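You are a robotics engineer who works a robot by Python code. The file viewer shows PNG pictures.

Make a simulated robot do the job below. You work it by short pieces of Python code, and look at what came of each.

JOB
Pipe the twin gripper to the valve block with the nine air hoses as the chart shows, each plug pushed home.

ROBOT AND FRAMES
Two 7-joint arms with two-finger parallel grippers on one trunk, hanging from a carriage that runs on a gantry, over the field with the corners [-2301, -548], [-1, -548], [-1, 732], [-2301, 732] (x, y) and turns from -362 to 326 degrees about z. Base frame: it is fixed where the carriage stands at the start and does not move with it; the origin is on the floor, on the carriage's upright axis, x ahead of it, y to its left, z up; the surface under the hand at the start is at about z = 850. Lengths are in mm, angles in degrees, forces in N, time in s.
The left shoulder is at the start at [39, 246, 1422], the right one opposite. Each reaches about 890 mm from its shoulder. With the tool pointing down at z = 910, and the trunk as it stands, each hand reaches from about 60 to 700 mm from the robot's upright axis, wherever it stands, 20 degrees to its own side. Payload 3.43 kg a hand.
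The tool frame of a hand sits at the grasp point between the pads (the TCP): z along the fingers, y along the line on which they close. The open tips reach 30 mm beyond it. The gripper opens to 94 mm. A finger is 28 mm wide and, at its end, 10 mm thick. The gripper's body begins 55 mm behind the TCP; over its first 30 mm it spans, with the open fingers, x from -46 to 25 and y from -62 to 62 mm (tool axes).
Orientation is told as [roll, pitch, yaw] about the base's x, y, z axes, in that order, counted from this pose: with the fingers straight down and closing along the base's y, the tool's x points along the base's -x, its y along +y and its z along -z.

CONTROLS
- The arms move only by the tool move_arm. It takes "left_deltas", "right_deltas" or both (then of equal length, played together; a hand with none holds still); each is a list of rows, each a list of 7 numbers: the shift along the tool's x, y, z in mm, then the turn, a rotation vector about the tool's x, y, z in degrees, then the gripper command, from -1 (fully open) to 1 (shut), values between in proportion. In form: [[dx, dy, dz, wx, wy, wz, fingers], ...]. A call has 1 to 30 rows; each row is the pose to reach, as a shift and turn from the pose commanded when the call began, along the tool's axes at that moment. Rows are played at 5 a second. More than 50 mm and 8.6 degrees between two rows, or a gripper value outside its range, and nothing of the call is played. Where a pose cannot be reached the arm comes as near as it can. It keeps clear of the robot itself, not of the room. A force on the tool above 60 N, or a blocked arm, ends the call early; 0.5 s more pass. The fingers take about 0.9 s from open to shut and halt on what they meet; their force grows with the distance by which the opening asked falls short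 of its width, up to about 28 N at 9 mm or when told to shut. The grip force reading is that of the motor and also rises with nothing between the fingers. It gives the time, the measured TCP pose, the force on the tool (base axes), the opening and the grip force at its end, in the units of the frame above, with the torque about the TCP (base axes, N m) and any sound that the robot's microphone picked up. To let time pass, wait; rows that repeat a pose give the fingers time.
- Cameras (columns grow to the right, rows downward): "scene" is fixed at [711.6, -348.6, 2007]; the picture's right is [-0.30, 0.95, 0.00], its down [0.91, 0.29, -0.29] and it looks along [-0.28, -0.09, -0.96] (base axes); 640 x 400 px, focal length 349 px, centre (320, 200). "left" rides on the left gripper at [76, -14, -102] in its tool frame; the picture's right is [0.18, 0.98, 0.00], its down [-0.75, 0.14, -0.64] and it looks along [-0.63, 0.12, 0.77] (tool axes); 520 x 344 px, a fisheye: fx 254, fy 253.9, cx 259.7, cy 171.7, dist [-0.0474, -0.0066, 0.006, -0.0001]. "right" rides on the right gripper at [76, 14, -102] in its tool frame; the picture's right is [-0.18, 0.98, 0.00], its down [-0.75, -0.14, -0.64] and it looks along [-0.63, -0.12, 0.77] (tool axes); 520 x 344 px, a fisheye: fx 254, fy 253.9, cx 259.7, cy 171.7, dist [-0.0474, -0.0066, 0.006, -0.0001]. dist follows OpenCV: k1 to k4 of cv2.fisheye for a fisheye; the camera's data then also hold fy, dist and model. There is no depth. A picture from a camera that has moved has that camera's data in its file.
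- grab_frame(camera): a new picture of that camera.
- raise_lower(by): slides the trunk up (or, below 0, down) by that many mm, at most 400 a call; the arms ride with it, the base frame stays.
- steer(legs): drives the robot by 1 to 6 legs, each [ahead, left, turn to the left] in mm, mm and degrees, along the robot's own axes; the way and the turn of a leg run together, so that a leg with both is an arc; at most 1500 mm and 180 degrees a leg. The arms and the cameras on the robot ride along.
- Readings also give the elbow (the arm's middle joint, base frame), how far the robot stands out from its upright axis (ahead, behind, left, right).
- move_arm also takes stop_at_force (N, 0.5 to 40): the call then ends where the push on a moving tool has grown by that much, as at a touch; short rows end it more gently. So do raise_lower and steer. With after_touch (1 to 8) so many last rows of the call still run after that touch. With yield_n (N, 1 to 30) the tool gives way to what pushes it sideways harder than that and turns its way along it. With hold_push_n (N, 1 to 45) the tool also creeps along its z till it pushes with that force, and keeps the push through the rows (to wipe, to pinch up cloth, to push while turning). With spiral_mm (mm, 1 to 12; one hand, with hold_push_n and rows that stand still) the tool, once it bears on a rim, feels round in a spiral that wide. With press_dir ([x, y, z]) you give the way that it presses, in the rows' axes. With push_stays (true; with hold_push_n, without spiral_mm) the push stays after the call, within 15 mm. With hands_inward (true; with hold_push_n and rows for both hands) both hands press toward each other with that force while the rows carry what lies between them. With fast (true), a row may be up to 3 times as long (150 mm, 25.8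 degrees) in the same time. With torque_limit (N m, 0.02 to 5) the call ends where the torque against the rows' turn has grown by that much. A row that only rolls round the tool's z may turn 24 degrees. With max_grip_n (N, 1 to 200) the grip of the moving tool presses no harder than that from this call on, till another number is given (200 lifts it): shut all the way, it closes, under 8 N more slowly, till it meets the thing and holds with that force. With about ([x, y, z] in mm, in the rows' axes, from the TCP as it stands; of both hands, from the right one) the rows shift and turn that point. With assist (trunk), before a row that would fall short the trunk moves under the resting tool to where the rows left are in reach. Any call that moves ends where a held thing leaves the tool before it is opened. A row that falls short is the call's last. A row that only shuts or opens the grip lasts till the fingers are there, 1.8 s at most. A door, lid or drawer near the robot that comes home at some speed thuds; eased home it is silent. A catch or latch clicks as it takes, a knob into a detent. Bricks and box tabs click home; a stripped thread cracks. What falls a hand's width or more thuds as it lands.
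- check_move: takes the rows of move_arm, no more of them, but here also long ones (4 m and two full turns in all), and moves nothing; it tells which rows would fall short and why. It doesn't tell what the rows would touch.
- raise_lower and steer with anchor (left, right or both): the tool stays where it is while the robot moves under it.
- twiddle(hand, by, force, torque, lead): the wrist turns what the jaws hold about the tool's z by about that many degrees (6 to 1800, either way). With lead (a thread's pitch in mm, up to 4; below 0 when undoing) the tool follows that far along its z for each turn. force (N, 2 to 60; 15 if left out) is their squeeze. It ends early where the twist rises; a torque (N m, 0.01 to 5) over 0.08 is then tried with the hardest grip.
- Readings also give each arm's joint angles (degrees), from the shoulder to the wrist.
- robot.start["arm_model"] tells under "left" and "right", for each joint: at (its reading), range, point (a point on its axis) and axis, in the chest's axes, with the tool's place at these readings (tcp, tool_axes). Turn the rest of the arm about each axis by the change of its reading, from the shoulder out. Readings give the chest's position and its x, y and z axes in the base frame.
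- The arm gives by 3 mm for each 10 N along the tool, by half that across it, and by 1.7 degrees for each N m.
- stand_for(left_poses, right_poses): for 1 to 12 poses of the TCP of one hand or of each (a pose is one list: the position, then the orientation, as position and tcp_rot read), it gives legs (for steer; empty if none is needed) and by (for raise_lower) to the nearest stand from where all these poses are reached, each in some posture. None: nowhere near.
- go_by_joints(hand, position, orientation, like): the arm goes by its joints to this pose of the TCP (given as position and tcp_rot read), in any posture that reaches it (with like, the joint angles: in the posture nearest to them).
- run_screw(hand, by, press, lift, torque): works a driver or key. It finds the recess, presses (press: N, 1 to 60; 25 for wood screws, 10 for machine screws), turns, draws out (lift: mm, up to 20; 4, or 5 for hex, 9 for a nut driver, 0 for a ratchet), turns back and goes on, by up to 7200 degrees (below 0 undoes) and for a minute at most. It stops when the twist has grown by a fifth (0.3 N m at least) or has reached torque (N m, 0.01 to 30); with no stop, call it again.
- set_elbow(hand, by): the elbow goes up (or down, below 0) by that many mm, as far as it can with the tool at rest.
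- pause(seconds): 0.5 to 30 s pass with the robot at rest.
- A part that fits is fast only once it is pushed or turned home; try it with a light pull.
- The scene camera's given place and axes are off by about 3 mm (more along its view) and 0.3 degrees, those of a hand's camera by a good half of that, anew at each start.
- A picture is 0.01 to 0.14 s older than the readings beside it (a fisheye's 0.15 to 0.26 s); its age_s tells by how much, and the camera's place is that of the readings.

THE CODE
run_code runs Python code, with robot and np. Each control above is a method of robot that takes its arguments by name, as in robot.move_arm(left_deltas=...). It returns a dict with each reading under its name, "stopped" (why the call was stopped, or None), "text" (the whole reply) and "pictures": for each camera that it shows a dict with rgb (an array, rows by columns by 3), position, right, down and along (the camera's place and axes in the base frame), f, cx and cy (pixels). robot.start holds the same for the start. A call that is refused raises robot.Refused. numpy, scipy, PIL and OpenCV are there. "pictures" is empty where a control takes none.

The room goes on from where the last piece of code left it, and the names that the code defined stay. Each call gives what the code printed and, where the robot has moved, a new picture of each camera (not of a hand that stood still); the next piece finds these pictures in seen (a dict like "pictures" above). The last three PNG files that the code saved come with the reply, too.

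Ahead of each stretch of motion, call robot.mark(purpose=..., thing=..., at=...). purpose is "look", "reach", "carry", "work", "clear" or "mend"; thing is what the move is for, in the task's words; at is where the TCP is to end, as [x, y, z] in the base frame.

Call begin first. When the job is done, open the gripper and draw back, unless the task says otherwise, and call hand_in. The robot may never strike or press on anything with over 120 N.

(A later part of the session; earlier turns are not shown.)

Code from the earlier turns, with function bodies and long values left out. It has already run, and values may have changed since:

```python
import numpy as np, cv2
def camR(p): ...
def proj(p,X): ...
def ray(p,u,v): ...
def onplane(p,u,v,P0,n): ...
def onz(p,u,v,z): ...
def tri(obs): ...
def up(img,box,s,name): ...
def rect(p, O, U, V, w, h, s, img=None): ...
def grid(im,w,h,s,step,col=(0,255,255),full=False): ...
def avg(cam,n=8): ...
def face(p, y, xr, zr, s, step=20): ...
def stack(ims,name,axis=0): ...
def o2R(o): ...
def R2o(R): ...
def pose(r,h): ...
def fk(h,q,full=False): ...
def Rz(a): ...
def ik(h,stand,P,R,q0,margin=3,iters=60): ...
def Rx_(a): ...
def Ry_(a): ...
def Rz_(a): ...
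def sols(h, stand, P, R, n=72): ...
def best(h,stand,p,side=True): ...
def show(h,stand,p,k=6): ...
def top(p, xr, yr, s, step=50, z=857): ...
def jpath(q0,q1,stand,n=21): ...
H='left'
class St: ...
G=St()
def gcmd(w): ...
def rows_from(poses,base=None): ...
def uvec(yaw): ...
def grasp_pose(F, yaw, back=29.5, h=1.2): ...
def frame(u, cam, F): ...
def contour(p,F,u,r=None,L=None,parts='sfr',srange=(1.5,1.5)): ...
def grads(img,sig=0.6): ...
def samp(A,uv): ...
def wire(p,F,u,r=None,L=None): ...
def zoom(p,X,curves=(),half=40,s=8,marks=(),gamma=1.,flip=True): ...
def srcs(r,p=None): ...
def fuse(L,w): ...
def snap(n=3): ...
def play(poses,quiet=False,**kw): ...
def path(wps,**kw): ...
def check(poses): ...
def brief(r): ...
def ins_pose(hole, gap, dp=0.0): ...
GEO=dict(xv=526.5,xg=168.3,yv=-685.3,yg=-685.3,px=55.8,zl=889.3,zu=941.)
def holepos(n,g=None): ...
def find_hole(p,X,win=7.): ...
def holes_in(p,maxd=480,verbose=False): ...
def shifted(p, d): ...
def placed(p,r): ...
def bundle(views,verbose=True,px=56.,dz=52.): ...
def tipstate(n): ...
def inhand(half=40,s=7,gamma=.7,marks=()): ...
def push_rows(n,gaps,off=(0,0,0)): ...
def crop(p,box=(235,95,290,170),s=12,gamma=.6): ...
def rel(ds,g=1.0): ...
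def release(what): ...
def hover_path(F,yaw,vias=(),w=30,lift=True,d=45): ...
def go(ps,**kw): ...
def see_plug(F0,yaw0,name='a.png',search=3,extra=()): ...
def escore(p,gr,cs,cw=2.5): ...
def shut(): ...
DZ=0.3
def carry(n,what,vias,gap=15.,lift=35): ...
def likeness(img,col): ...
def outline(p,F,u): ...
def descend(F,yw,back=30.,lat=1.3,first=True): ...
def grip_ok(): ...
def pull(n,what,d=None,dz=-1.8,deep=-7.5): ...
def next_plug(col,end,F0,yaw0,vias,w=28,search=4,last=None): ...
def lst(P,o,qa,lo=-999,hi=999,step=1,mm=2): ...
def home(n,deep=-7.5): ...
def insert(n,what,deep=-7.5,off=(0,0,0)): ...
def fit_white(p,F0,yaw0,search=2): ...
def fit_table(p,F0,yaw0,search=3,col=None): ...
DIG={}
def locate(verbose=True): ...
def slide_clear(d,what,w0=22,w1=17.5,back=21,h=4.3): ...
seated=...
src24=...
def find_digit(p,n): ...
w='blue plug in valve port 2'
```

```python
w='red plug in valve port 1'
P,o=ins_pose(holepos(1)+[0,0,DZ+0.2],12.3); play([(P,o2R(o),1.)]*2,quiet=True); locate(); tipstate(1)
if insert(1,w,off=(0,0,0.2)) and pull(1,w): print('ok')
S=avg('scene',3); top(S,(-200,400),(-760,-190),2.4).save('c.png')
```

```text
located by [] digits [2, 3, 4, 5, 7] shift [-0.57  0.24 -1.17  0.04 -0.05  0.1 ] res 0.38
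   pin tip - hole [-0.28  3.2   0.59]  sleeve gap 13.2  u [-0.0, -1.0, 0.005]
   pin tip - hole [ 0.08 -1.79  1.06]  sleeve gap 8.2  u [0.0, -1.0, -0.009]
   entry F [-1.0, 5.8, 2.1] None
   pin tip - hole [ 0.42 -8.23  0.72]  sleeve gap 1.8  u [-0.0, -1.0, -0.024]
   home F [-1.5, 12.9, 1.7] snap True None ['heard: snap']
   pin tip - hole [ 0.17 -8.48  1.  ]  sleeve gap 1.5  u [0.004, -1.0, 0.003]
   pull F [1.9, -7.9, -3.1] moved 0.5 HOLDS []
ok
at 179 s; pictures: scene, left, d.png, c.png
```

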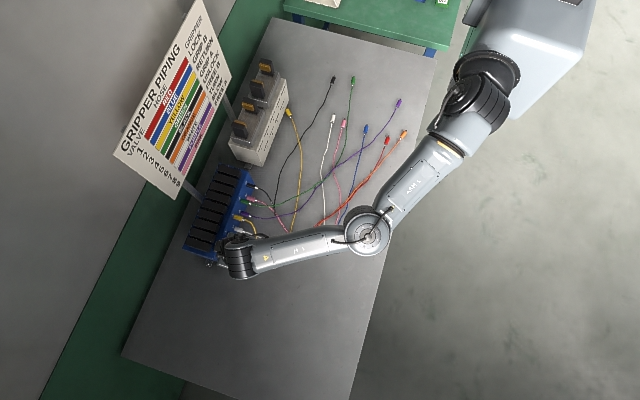

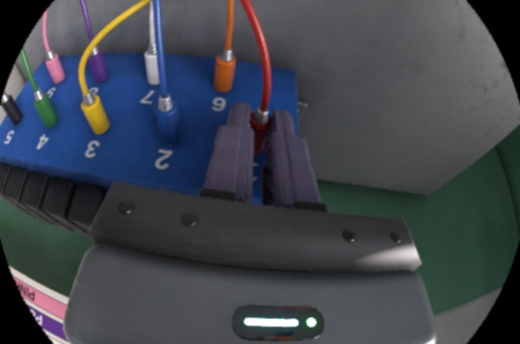

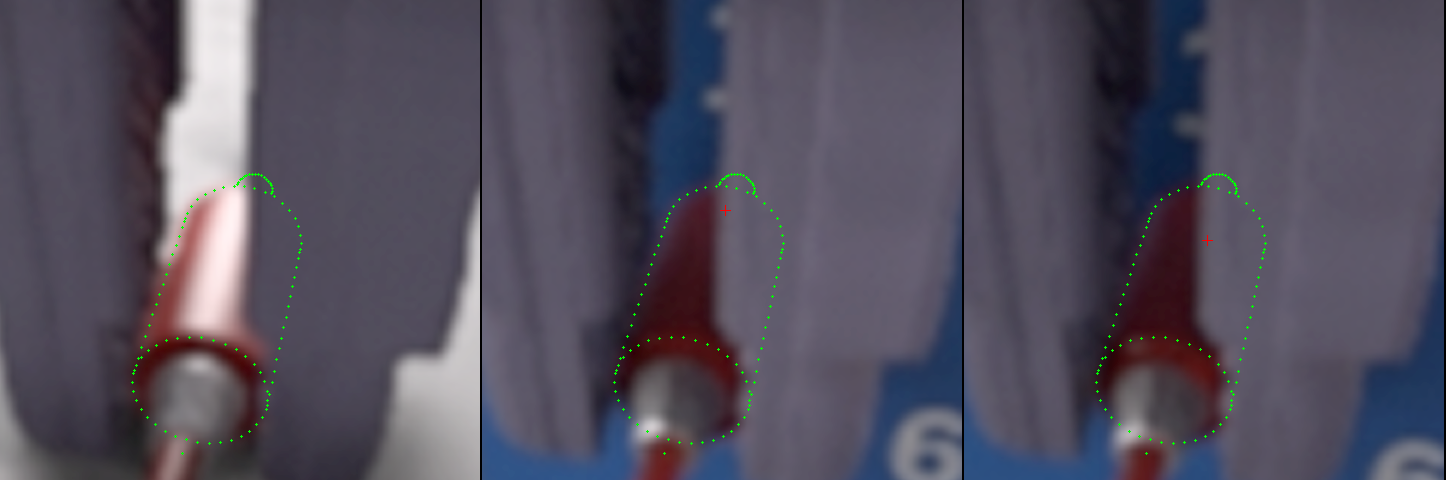

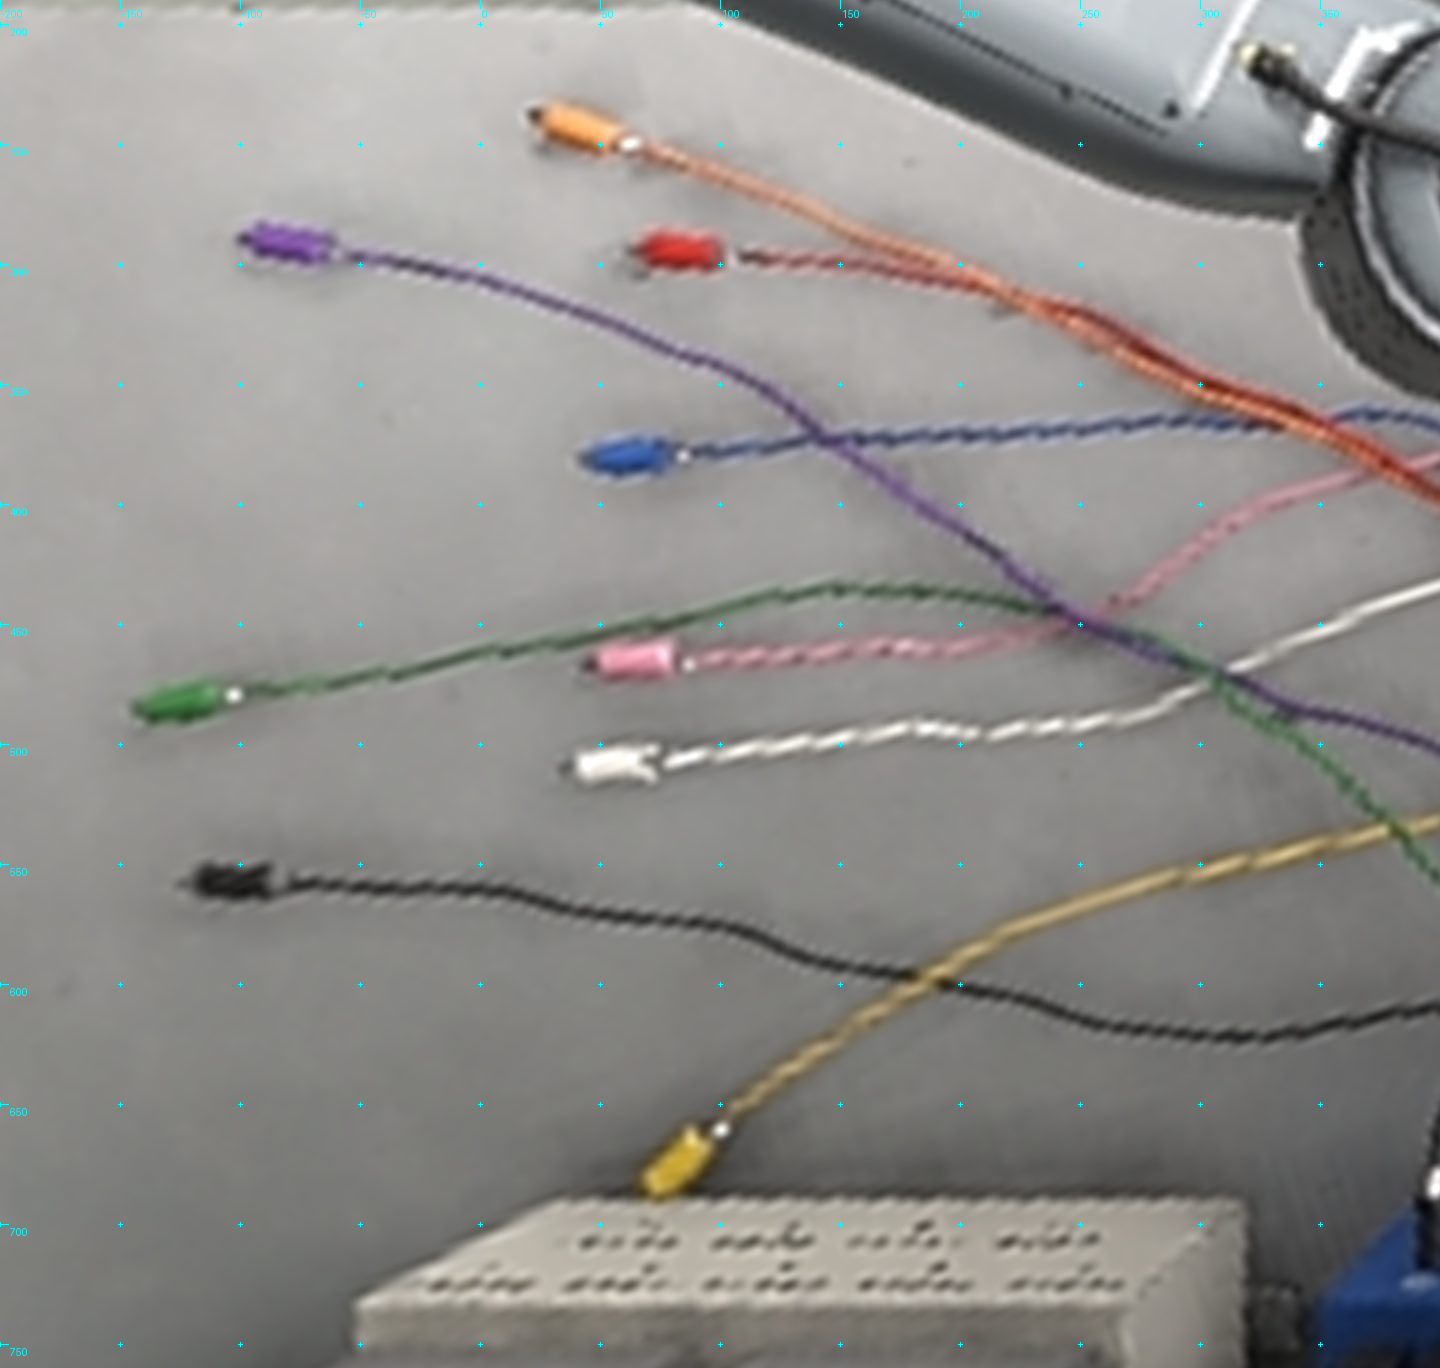

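```python
near=dict(orange=((28,-237),162),red=((68,-291),176),purple=((-94,-287),172),blue=((48,-378),186),pink=((50,-463),183),green=((-141,-482),190),white=((40,-506),184),black=((-118,-555),179),yellow=((112,-635),228))
K=[list(grasp_pose(F,y,30,0)[0])+[0,-22,y] for F,y in near.values()]
K+=[[k[0]+17,k[1],k[2]+42]+k[3:] for k in K[:3]]
K+=[[280,-645,966,0,-22,-90],[56,-650,966,0,-22,-90],[252,-620,914,0,-22,-90],[84,-655,914,0,-22,-90]]
def best2(stand,p):
    o=[s for s in sols('left',stand,p[:3],o2R(p[3:])) if s[0][2]<0 and s[0][1]>15 and s[0][6]>-10 and s[0][1]<100]
    return max(o,key=lambda s:s[1]) if o else None
for stand in [(-3.5,y,hd,z) for y,hd in ((-100,-95.3),(-40,-95.3),(0,-95.3),(-40,-110)) for z in (1380,1430,1470)]:
    b=[best2(stand,p) for p in K]; print(stand,[None if s is None else round(s[1]) for s in b])
stand=(-3.5,-100.5,-95.3,1450)
for p in K:
    s=best2(stand,p); print(np.round(p),None if s is None else (np.round(s[0]),np.round(s[2])))
```

```text
(-3.5, -100, -95.3, 1380) [17, 17, 30, 24, 34, 31, 41, None, 45, 9, 8, 21, 34, 16, 39, 29]
(-3.5, -100, -95.3, 1430) [26, 26, 38, 32, 43, None, 44, None, 49, 17, 17, 29, 41, 24, 45, 42]
(-3.5, -100, -95.3, 1470) [34, 33, 45, 39, 48, None, 46, None, 51, 25, 25, 36, 44, 40, 49, 45]
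(-3.5, -40, -95.3, 1380) [21, 22, 34, 31, 40, None, 39, None, 43, 13, 15, 26, 34, 24, 38, 32]
(-3.5, -40, -95.3, 1430) [30, 31, 41, 39, 43, None, 43, None, 47, 22, 23, 34, 40, 28, 44, 41]
(-3.5, -40, -95.3, 1470) [37, 38, 44, 46, 46, None, 44, None, 50, 29, 30, 40, 44, 38, 48, 41]
(-3.5, 0, -95.3, 1380) [25, 26, 38, 36, 41, None, 41, None, 44, 18, 19, 31, 36, 28, 39, 33]
(-3.5, 0, -95.3, 1430) [33, 34, 40, 44, 42, None, 42, None, 47, 26, 27, 38, 39, 30, 44, 38]
(-3.5, 0, -95.3, 1470) [40, 42, 43, 48, 46, None, 45, None, 47, 32, 34, 42, 43, None, 48, None]
(-3.5, -40, -110, 1380) [16, 16, 27, 23, 34, 42, 40, 40, 48, 7, 8, 19, 34, 18, 40, 38]
(-3.5, -40, -110, 1430) [25, 25, 35, 31, 41, 45, 47, 44, 51, 16, 17, 27, 42, 37, 48, 46]
(-3.5, -40, -110, 1470) [32, 33, 42, 39, 49, 48, 51, 45, 55, 24, 24, 33, 48, 44, 52, 50]
[  55. -246.  883.    0.  -22.  162.] (array([-19.,  31., -38., 114., -54., -54.,  -4.]), array([ 401., -105., 1157.]))
[  96. -293.  883.    0.  -22.  176.] (array([-24.,  30., -25., 114., -54., -50.,   0.]), array([ 405.,  -84., 1164.]))
[ -66. -291.  883.    0.  -22.  172.] (array([ 27.,  24., -87., 103., -43., -46.,  40.]), array([ 334., -319., 1163.]))
[  76. -375.  883.    0.  -22.  186.] (array([  6.,  41., -53., 108., -47., -41.,  28.]), array([ 435., -227., 1180.]))
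[  78. -462.  883.    0.  -22.  183.] (array([ 50.,  42., -99.,  98., -36., -20.,  48.]), array([ 420., -388., 1271.]))
[-113. -477.  883.    0.  -22.  190.] None
[  68. -504.  883.    0.  -22.  184.] (array([ 51.,  38., -96.,  91., -39., -16.,  48.]), array([ 400., -401., 1268.]))
[ -90. -555.  883.    0.  -22.  179.] None
[ 131. -614.  883.    0.  -22.  228.] (array([ 52.,  39., -93.,  82., -34., -23.,  80.]), array([ 406., -401., 1275.]))
[  72. -246.  925.    0.  -22.  162.] (array([-14.,  38., -41., 123., -62., -52.,  12.]), array([ 432., -137., 1172.]))
[ 113. -293.  925.    0.  -22.  176.] (array([-19.,  40., -29., 123., -59., -47.,  16.]), array([ 450., -120., 1187.]))
[ -49. -291.  925.    0.  -22.  172.] (array([ 33.,  27., -90., 112., -50., -47.,  52.]), array([ 348., -347., 1186.]))
[ 280 -645  966    0  -22  -90] (array([  66.,   55., -100.,   93.,  -42.,  -29.,  124.]), array([ 478., -386., 1356.]))
[  56 -650  966    0  -22  -90] (array([ 25.,  15., -36.,  83., -48., -73.,  88.]), array([ 294., -334., 1161.]))
[ 252 -620  914    0  -22  -90] (array([ 55.,  51., -95.,  91., -37., -34., 120.]), array([ 462., -379., 1312.]))
[  84 -655  914    0  -22  -90] (array([ 28.,  21., -47.,  77., -40., -62.,  88.]), array([ 322., -345., 1175.]))
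at 179 s; pictures: none, as the robot has not moved
```

```python
release(w)
robot.mark(purpose='clear',thing=w,at=(G.est[0]+[0,0,80]).tolist())
G.r=robot.raise_lower(by=80); snap(); brief(G.r)
def tip_pose(C,yaw,th):
    o=[0,-th,yaw]; return np.asarray(C,float)-o2R(o)@[14,0,30],o
Pg,o=tip_pose((127,-634,850),226,28); Ph=Pg-o2R(o)[:,2]*55
ps=path([([540,-590,1045],[0,-22,-92]),([300,-570,1010],[0,-25,-115]),(Ph,o)],g=gcmd(20))
robot.mark(purpose='reach',thing='yellow hose, just behind its near plug',at=Pg.tolist()); G.col='yellow'
go(ps); locate()
F,yw=see_plug((72,-680),224,search=5)
top(G.loc,(30,230),(-700,-550),5,10,z=853).save('b.png')
face(G.loc,GEO['yg'],(20,340),(840,1000),4,20).save('c.png')
```

```text
t=181.3 pos [641.3, -653.7, 1046.4] rot [-0.1, -21.7, -89.8] F [-0.1, 0.5, 0.4] M [-0.02, -0.01, 0.03] open 28.3 gf 0.1 q [ 30.  62. -19.  48. -64. -16.  57.] stop None
t=185.0 pos [145.2, -613.1, 932.4] rot [-0.1, -28.1, -134.3] F [0.7, 0.2, -0.1] M [-0.02, 0.04, 0.0] open 20.4 gf 0.1 q [ 17.  35. -35.  89. -47. -36.  48.] stop None
   est [ 144.49 -612.61  932.53] [  -0.03  -28.17 -134.35] dev [[0.7, -0.5, -0.1], [0.0, -0.0, -0.6], [-0.5, 0.4, 0.8]]
   located by ['GRIP A', 'FREE A', 'LOCK', 'UNLOCK', 'RETURN'] digits [] shift [ 0.08 -1.89 -0.59  0.08 -0.05  0.24] res 0.12
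plug [  82.41 -668.25  856.5 ] 221.0 score 135
at 185 s; pictures: scene, right, left, a.png, b.png, c.png
```

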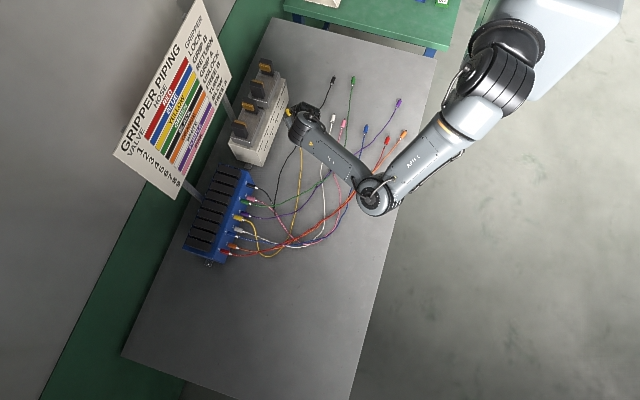

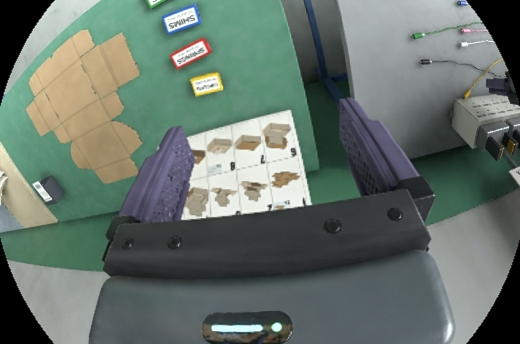

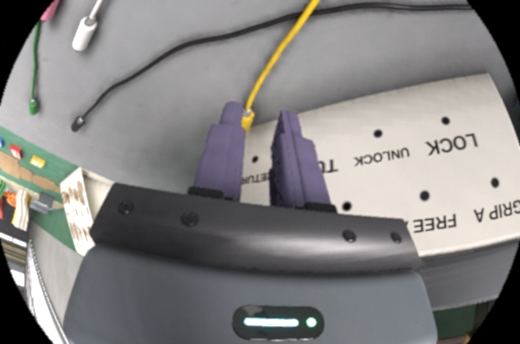

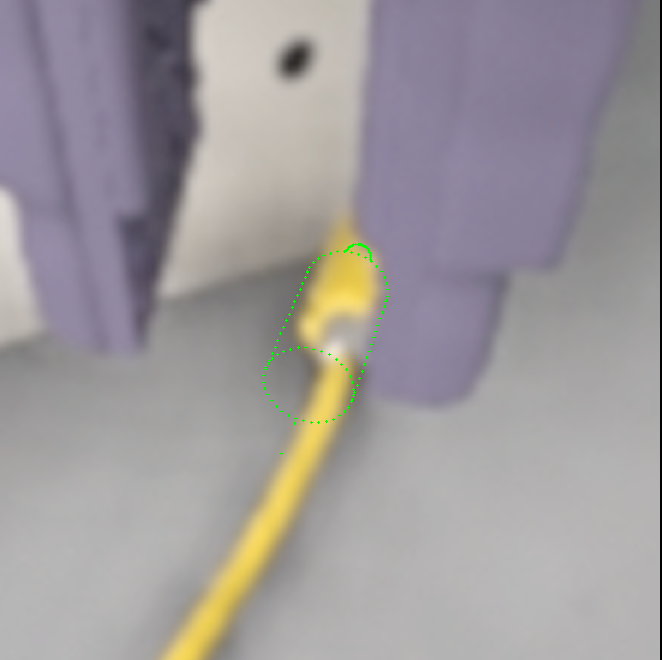

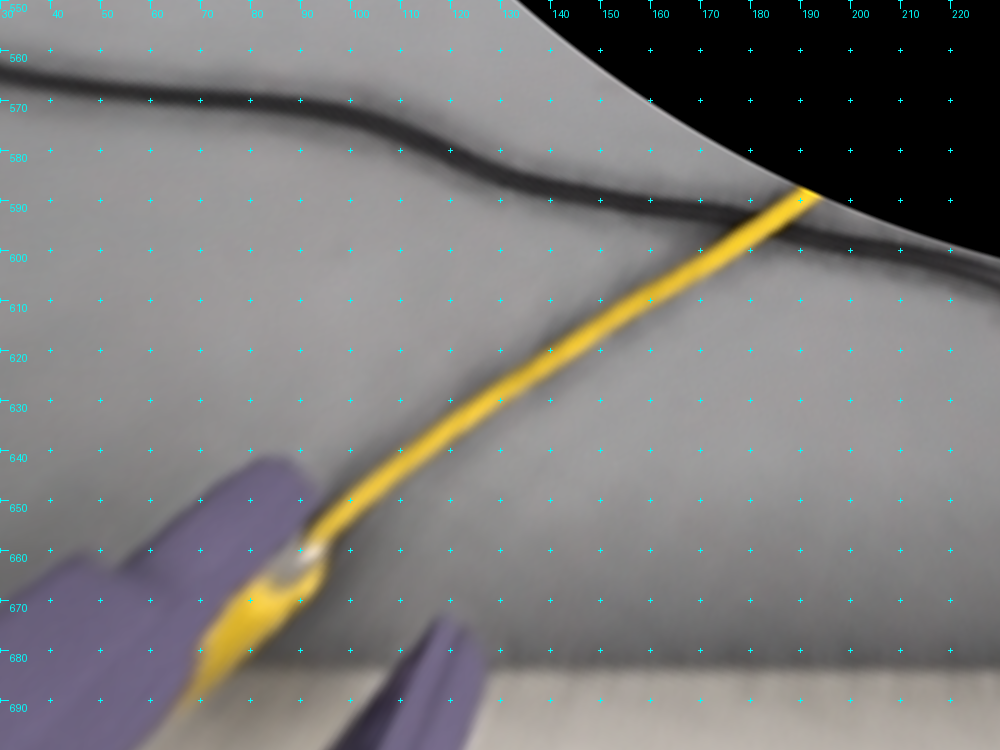

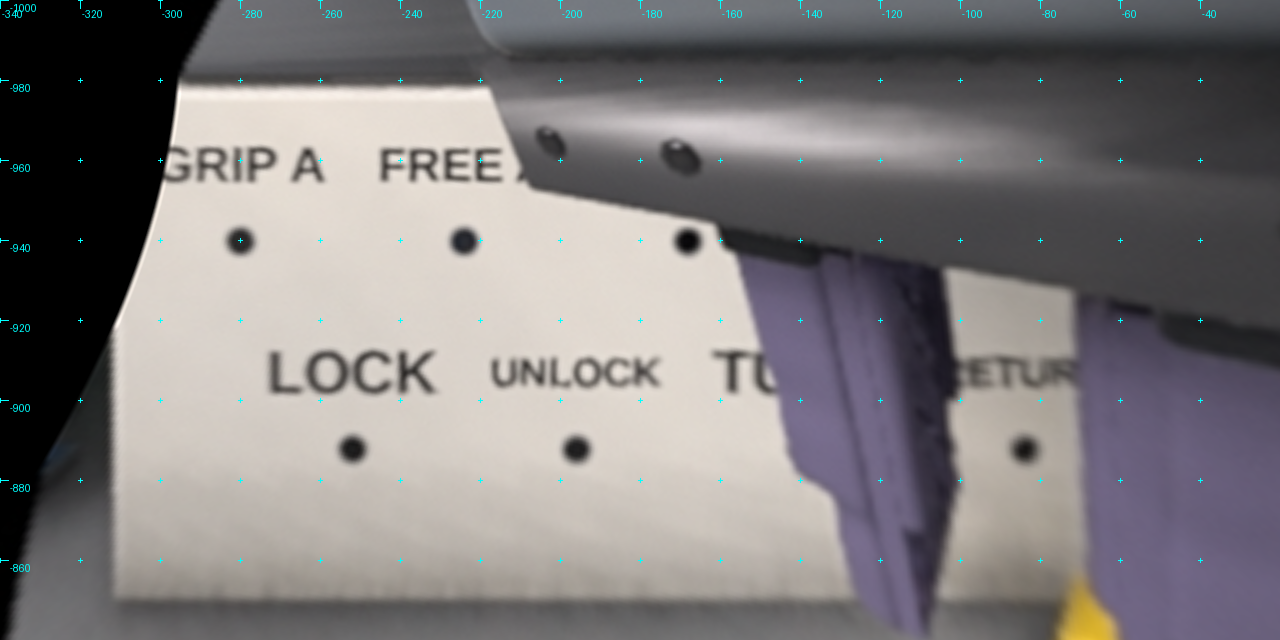

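```python
Pg,o=tip_pose((130,-628,850),225,30); R=o2R(o); Pg=Pg+1.3*R[:,1]
play(path([(Pg+[3,3,14],o),(Pg+[0,0,3.5],o)],v=20),stop_at_force=8)
z=G.est[0][2]
r=play([(np.r_[Pg[:2],z-1.3*k],R,G.g) for k in range(1,9)],stop_at_force=2.5)
T,Rr=G.est; print('corner',T+Rr@[14,0,30])
stack([zoom(G.p,T+Rr@[5,0,30],half=55,s=6,gamma=.8)],'a.png')
```

```text
t=187.4 pos [133.8, -625.1, 887.3] rot [0.0, -29.8, -134.8] F [-0.2, 0.6, -0.4] M [0.02, 0.04, 0.0] open 20.4 gf 0.0 q [ 18.  31. -39.  79. -39. -32.  39.] stop None
   est [ 133.99 -624.88  887.11] [   0.04  -29.84 -134.75] dev [[-0.2, -0.2, 0.2], [-0.6, -0.2, -0.1], [0.8, 0.4, -0.0]]
t=189.0 pos [134.3, -628.4, 883.2] rot [0.0, -29.8, -135.3] F [0.3, -0.1, 0.1] M [0.01, 0.0, -0.03] open 20.4 gf 0.1 q [ 18.  31. -39.  78. -39. -31.  38.] stop stopped in row 5 (left hand): the force on the tool changed by as much as was asked; the commanded pose now lies on the row's line, as far along as the tool got
  >> stopped in row 5 (left hand): the force on the tool changed by as much as was asked; the commanded pose now lies on the row's line, as far along as the tool got
   est [ 133.51 -628.07  883.24] [  -0.03  -29.8  -135.31] dev [[0.8, -0.3, -0.0], [-0.4, 0.6, -0.7], [-0.1, -0.5, 0.9]]
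corner [ 131.54 -630.    850.25]
at 189 s; pictures: scene, left, a.png
```

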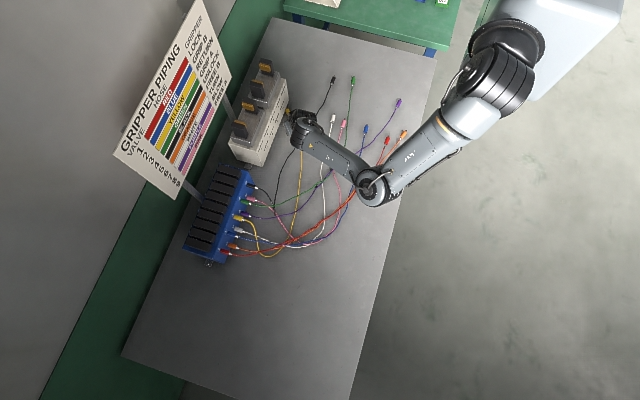

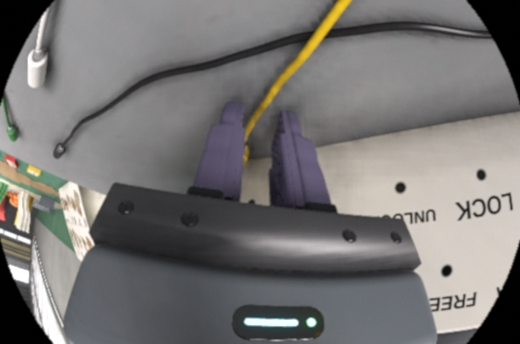

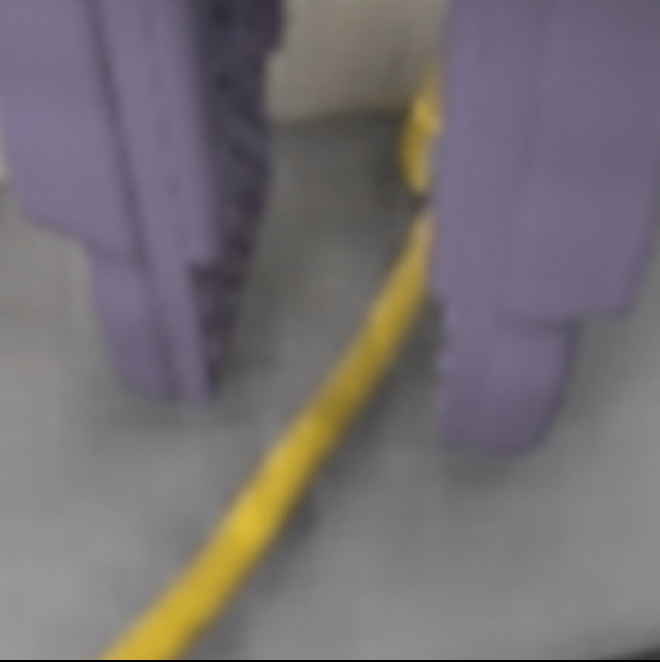

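```python
T,Rr=G.est; d=np.array([24,54,0.])
robot.mark(purpose='work',thing='draw the yellow plug away from the gripper block by its hose',at=(T+d).tolist())
r=play([(T+[0,0,.3],Rr,0.985)])
if r['left_opening']>1.2:
    ps=[(T+d*k+[0,0,z],Rr,0.985) for k,z in((.08,3),(.3,7),(.55,8),(.8,7),(.95,5),(1,4))]+[(T+d+[0,0,4],Rr,gcmd(24))]
    play(ps)
    top(G.p,(50,210),(-690,-550),6,10,z=855).save('b.png')
    S=avg('scene',3); top(S,(-200,400),(-760,-190),2).save('c.png')
```

```text
t=189.9 pos [134.4, -628.4, 883.2] rot [0.0, -29.8, -135.3] F [-0.3, 0.4, 0.0] M [-0.04, 0.02, 0.0] open 2.9 gf 28.1 q [ 18.  31. -39.  78. -39. -31.  38.] stop None
   est [ 133.57 -628.07  883.24] [  -0.03  -29.8  -135.31] dev [[0.8, -0.3, -0.0], [-0.5, 0.6, -0.7], [-0.0, -0.5, 0.9]]
t=191.8 pos [158.0, -573.2, 885.4] rot [-0.2, -30.3, -135.1] F [-0.2, -0.8, 0.0] M [0.06, 0.0, 0.02] open 23.8 gf 0.1 q [  9.  38. -37.  89. -36. -31.  40.] stop None
   est [ 157.32 -573.39  886.26] [  -0.2   -30.27 -135.11] dev [[0.7, 0.2, -0.9], [-0.1, 0.3, -0.5], [-0.4, -0.5, 1.2]]
at 192 s; pictures: scene, left, b.png, c.png
```

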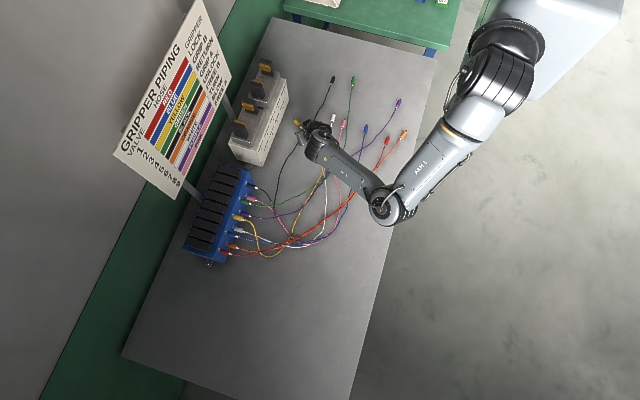

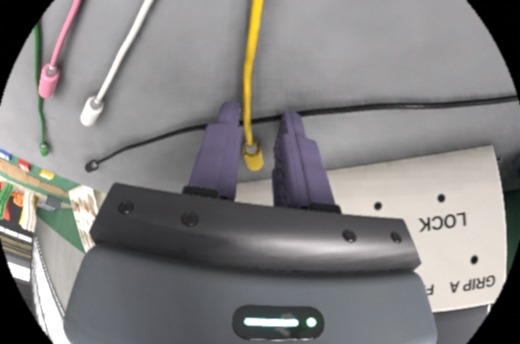

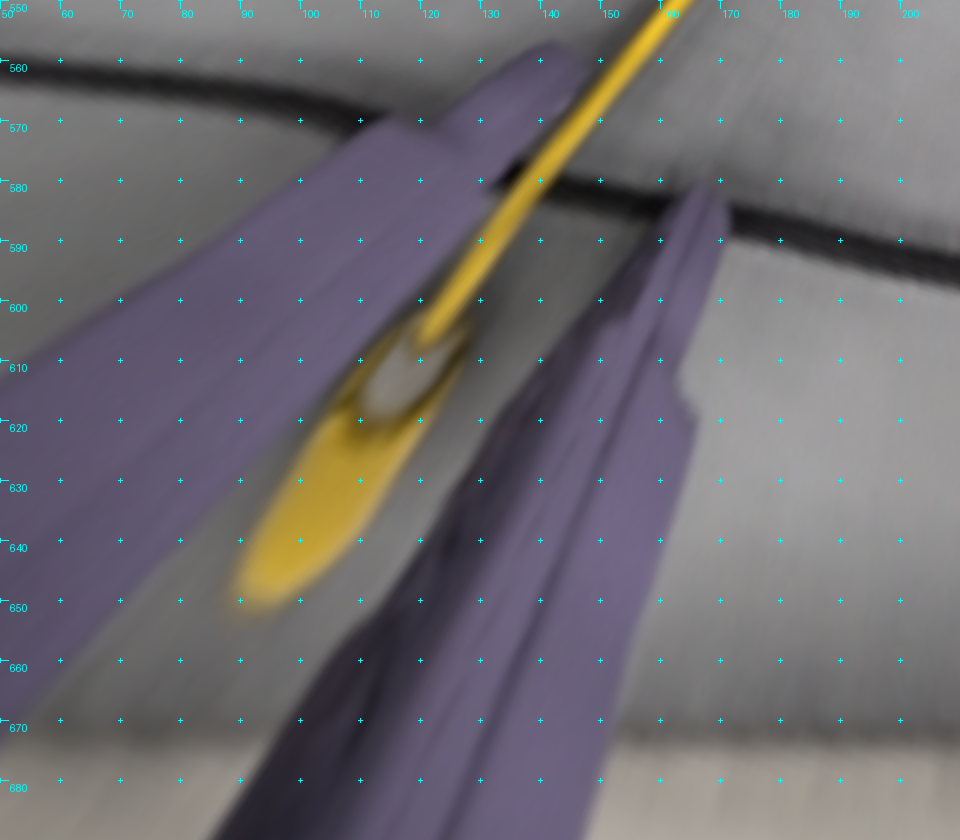

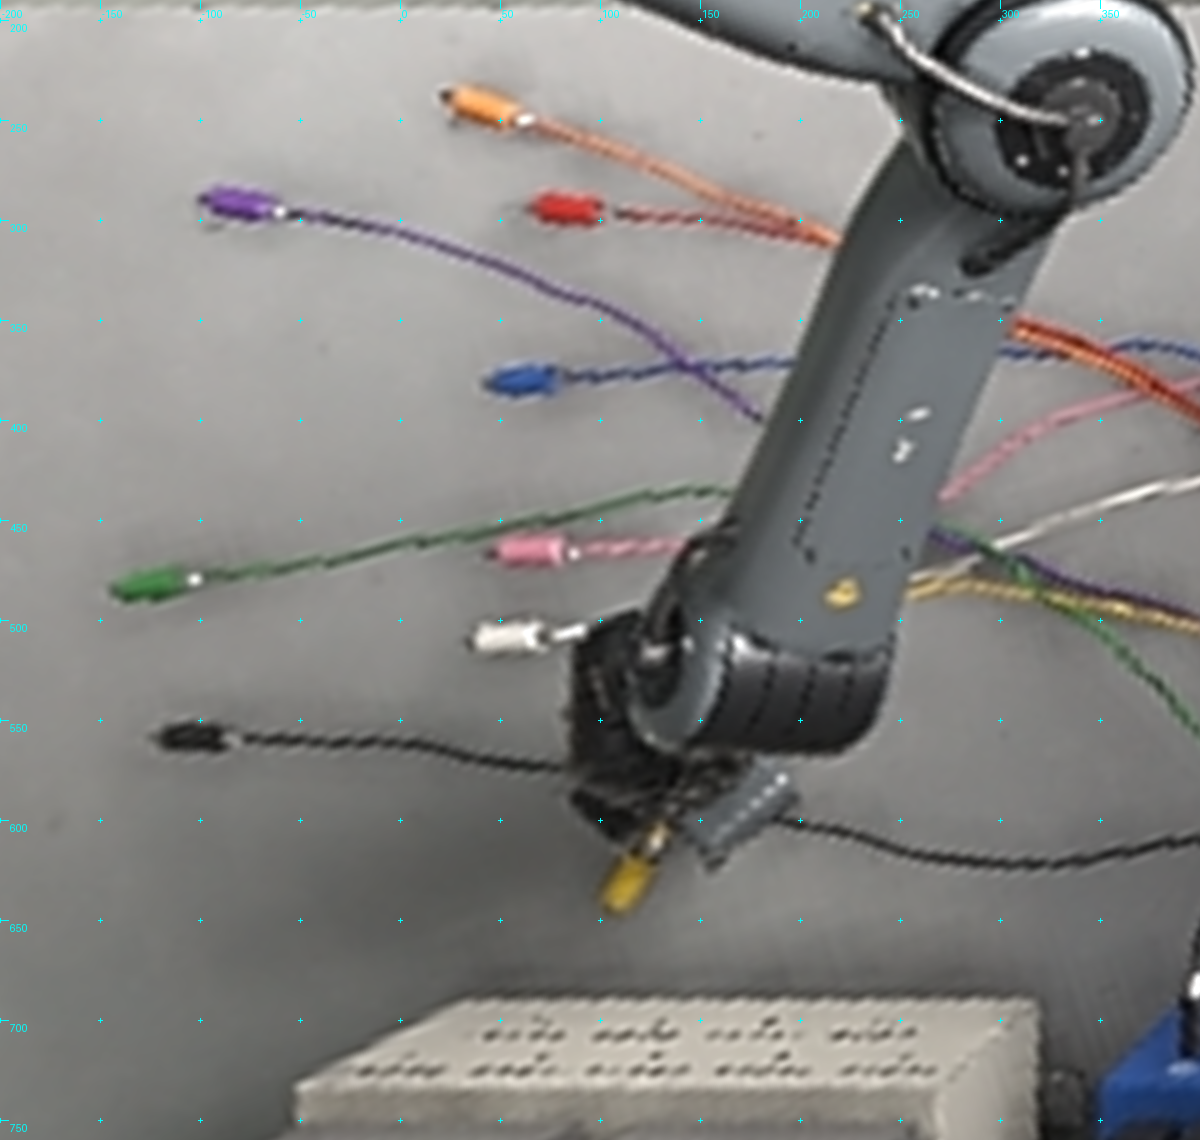

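```python
Pg,o=grasp_pose((104,-639),236,back=30,h=0); T,Rr=G.est
robot.mark(purpose='reach',thing='yellow hose, near plug',at=Pg.tolist())
go(path([(T+[-8,-10,11],[0,-27,229]),(Pg+[2,3,14],o)],v=20,g=gcmd(26)))
F,yw=see_plug((104,-639),236,search=5)
top(G.p,(50,210),(-690,-550),6,10,z=855).save('b.png')
```

```text
t=193.4 pos [121.1, -613.1, 897.3] rot [0.4, -21.8, -124.5] F [0.3, 0.0, -0.3] M [0.02, 0.04, 0.01] open 25.8 gf 0.1 q [ 18.  27. -36.  82. -44. -47.  52.] stop None
   est [ 121.45 -612.94  898.23] [   0.39  -21.82 -124.49] dev [[-0.3, -0.2, -0.9], [0.3, -0.1, -0.2], [-0.1, 0.2, 0.9]]
plug [ 103.95 -635.05  856.5 ] 238.2 score 182
at 193 s; pictures: scene, left, a.png, b.png
```

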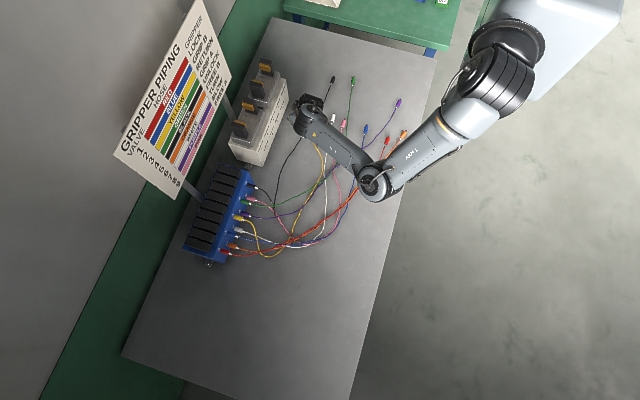

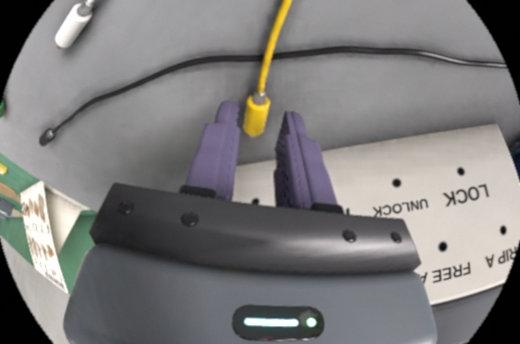

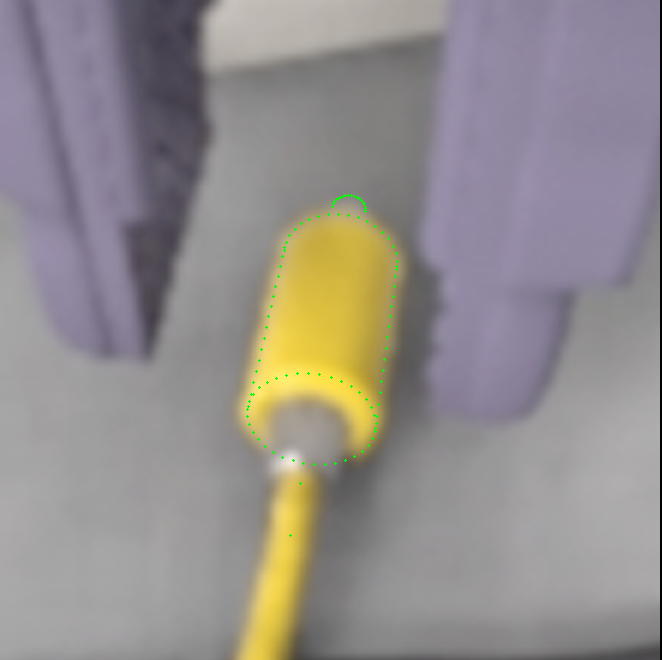

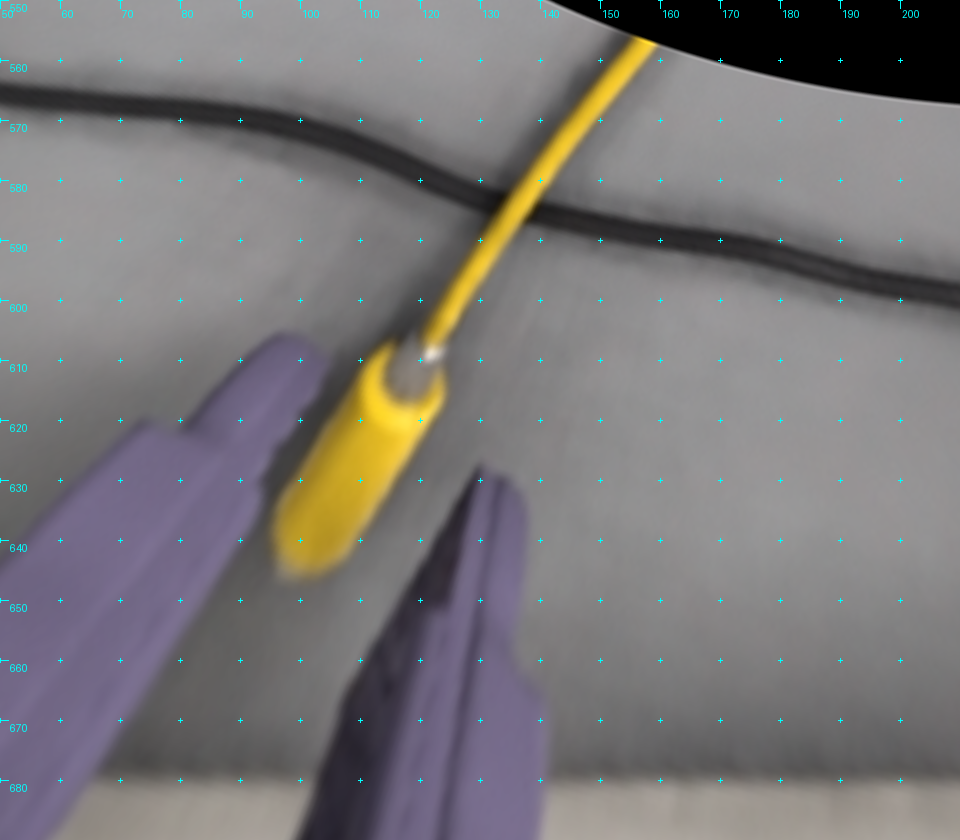

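```python
if descend(G.F,G.yw-0.5,first=False) and grip_ok():
    carry('RETURN','yellow hose plug to gripper port RETURN',[],lift=20)
    face(G.loc,GEO['yg'],(10,330),(840,1000),4,20).save('c.png')
```

```text
touch z 883.4 (nominal 883.1) [-0.7, 0.1, -0.8] True
in tool [-15.53  -0.85  35.45] yaw diff -0.1 back 29.4 dz 0.1
shut: opening 12.4 force 28.1 [-0.1, -0.6, 0.8]
t=200.3 pos [86.6, -645.8, 913.3] rot [-0.1, -22.2, -89.8] F [0.0, 1.2, -0.7] M [0.02, -0.01, -0.01] open 12.4 gf 28.0 q [ 19.  17. -37.  80. -26. -66.  67.] stop None
   est [  86.51 -646.1   914.17] [ -0.09 -22.17 -89.82] dev [[0.1, 0.3, -0.9], [0.0, 0.3, -0.2], [-0.1, -0.6, 0.9]]
   located by ['GRIP A', 'LOCK', 'UNLOCK', 'TURN'] digits [] shift [ 0.34 -0.01  0.39  0.07 -0.08  0.14] res 0.06
   pin tip - hole [ 1.67  3.63 -0.18]  sleeve gap 13.6  u [0.005, -1.0, -0.001]
at 200 s; pictures: scene, left, a.png, c.png
```

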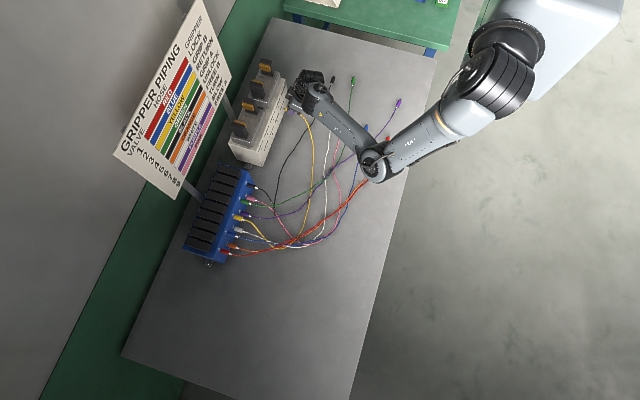

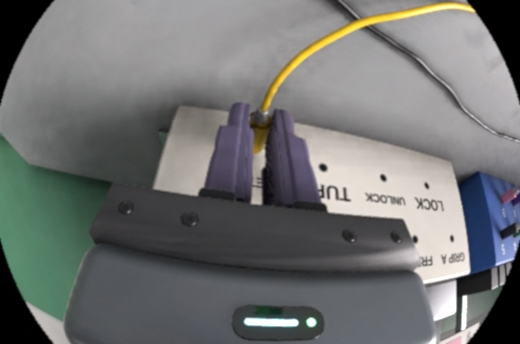

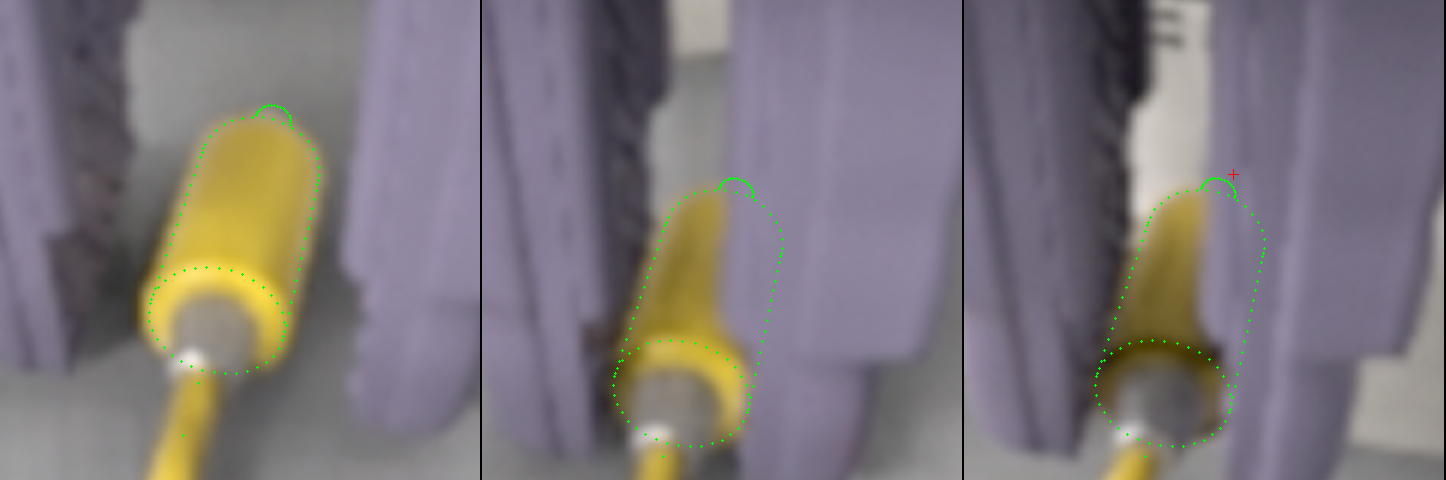

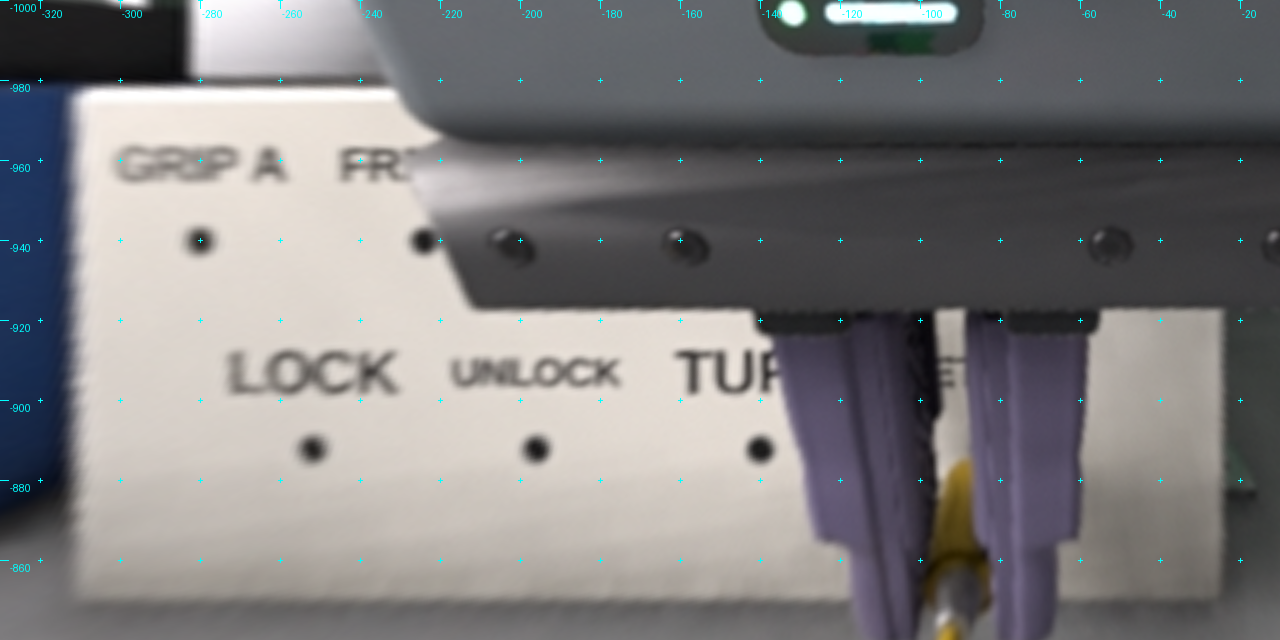

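```python
src25=r'''
def insert(n,what,deep=-7.5,off=(0,0,0.2)):
    h=holepos(n); P0,o=ins_pose(h+[0,0,DZ]+np.array(off),0); R=o2R(o)
    robot.mark(purpose='work',thing='push home: '+what,at=P0.tolist())
    e=G.est[0]-P0; g0=e[1]
    gaps=[g for g in (14,12,10,8,6,4.5) if g<g0-0.5]
    if np.hypot(e[0],e[2])>1.2 and g0<14.6: gaps=[max(g0-0.7,12.3)]+gaps
    r=play([(P0+[0,g,0.2*max(0,8-g)],R,1.) for g in gaps],quiet=True); locate(False); e=tipstate(n); print('   entry F',r[H+'_contact_force'],r['stopped'])
    G.entry=inhand(s=6,marks=[h])
    if e[1]>-1.0 or r['stopped'] or np.hypot(e[0]-.3,e[2]-.3)>1.5: print('NOT ENTERED'); stack([G.post,G.entry],'d.png',1); return False
    return home(n,deep)
def overview(name='c.png'):
    S=avg('scene',3); top(S,(-200,700),(-760,-190),1.7).save(name)
'''
open('lib.py','a').write(src25); exec(src25)
w='yellow plug in gripper port RETURN'
if insert('RETURN',w) and pull('RETURN',w):
    next_plug('white','near',(39,-506),184,[([85,-570,975],[0,-22,-125])],last=w,search=4)
    overview()
```

```text
pin tip - hole [ 0.1  -1.81  0.55]  sleeve gap 8.2  u [-0.005, -1.0, -0.008]
   entry F [0.3, 4.9, -0.1] None
   pin tip - hole [ 0.03 -8.58  0.61]  sleeve gap 1.4  u [-0.007, -1.0, -0.017]
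   home F [0.7, 15.0, 2.7] snap True None ['heard: snap']
   pin tip - hole [ 0.03 -8.51  0.73]  sleeve gap 1.5  u [-0.005, -1.0, -0.0]
   pull F [-0.2, -6.6, -3.5] moved 0.5 HOLDS []
t=208.5 pos [81.2, -504.3, 923.9] rot [0.0, -21.8, -175.7] F [-1.1, -0.2, 0.1] M [0.01, 0.0, -0.01] open 27.5 gf 0.1 q [ 13.  26. -31.  92. -73. -42.  24.] stop None
   est [  81.56 -503.5   924.56] [  -0.05  -21.84 -175.67] dev [[-0.4, -0.8, -0.7], [1.1, 1.2, -0.4], [-1.0, -0.9, 1.0]]
plug [  38.35 -503.67  856.5 ] 184.7 score 175
at 208 s; pictures: scene, left, a.png, b.png, c.png
```

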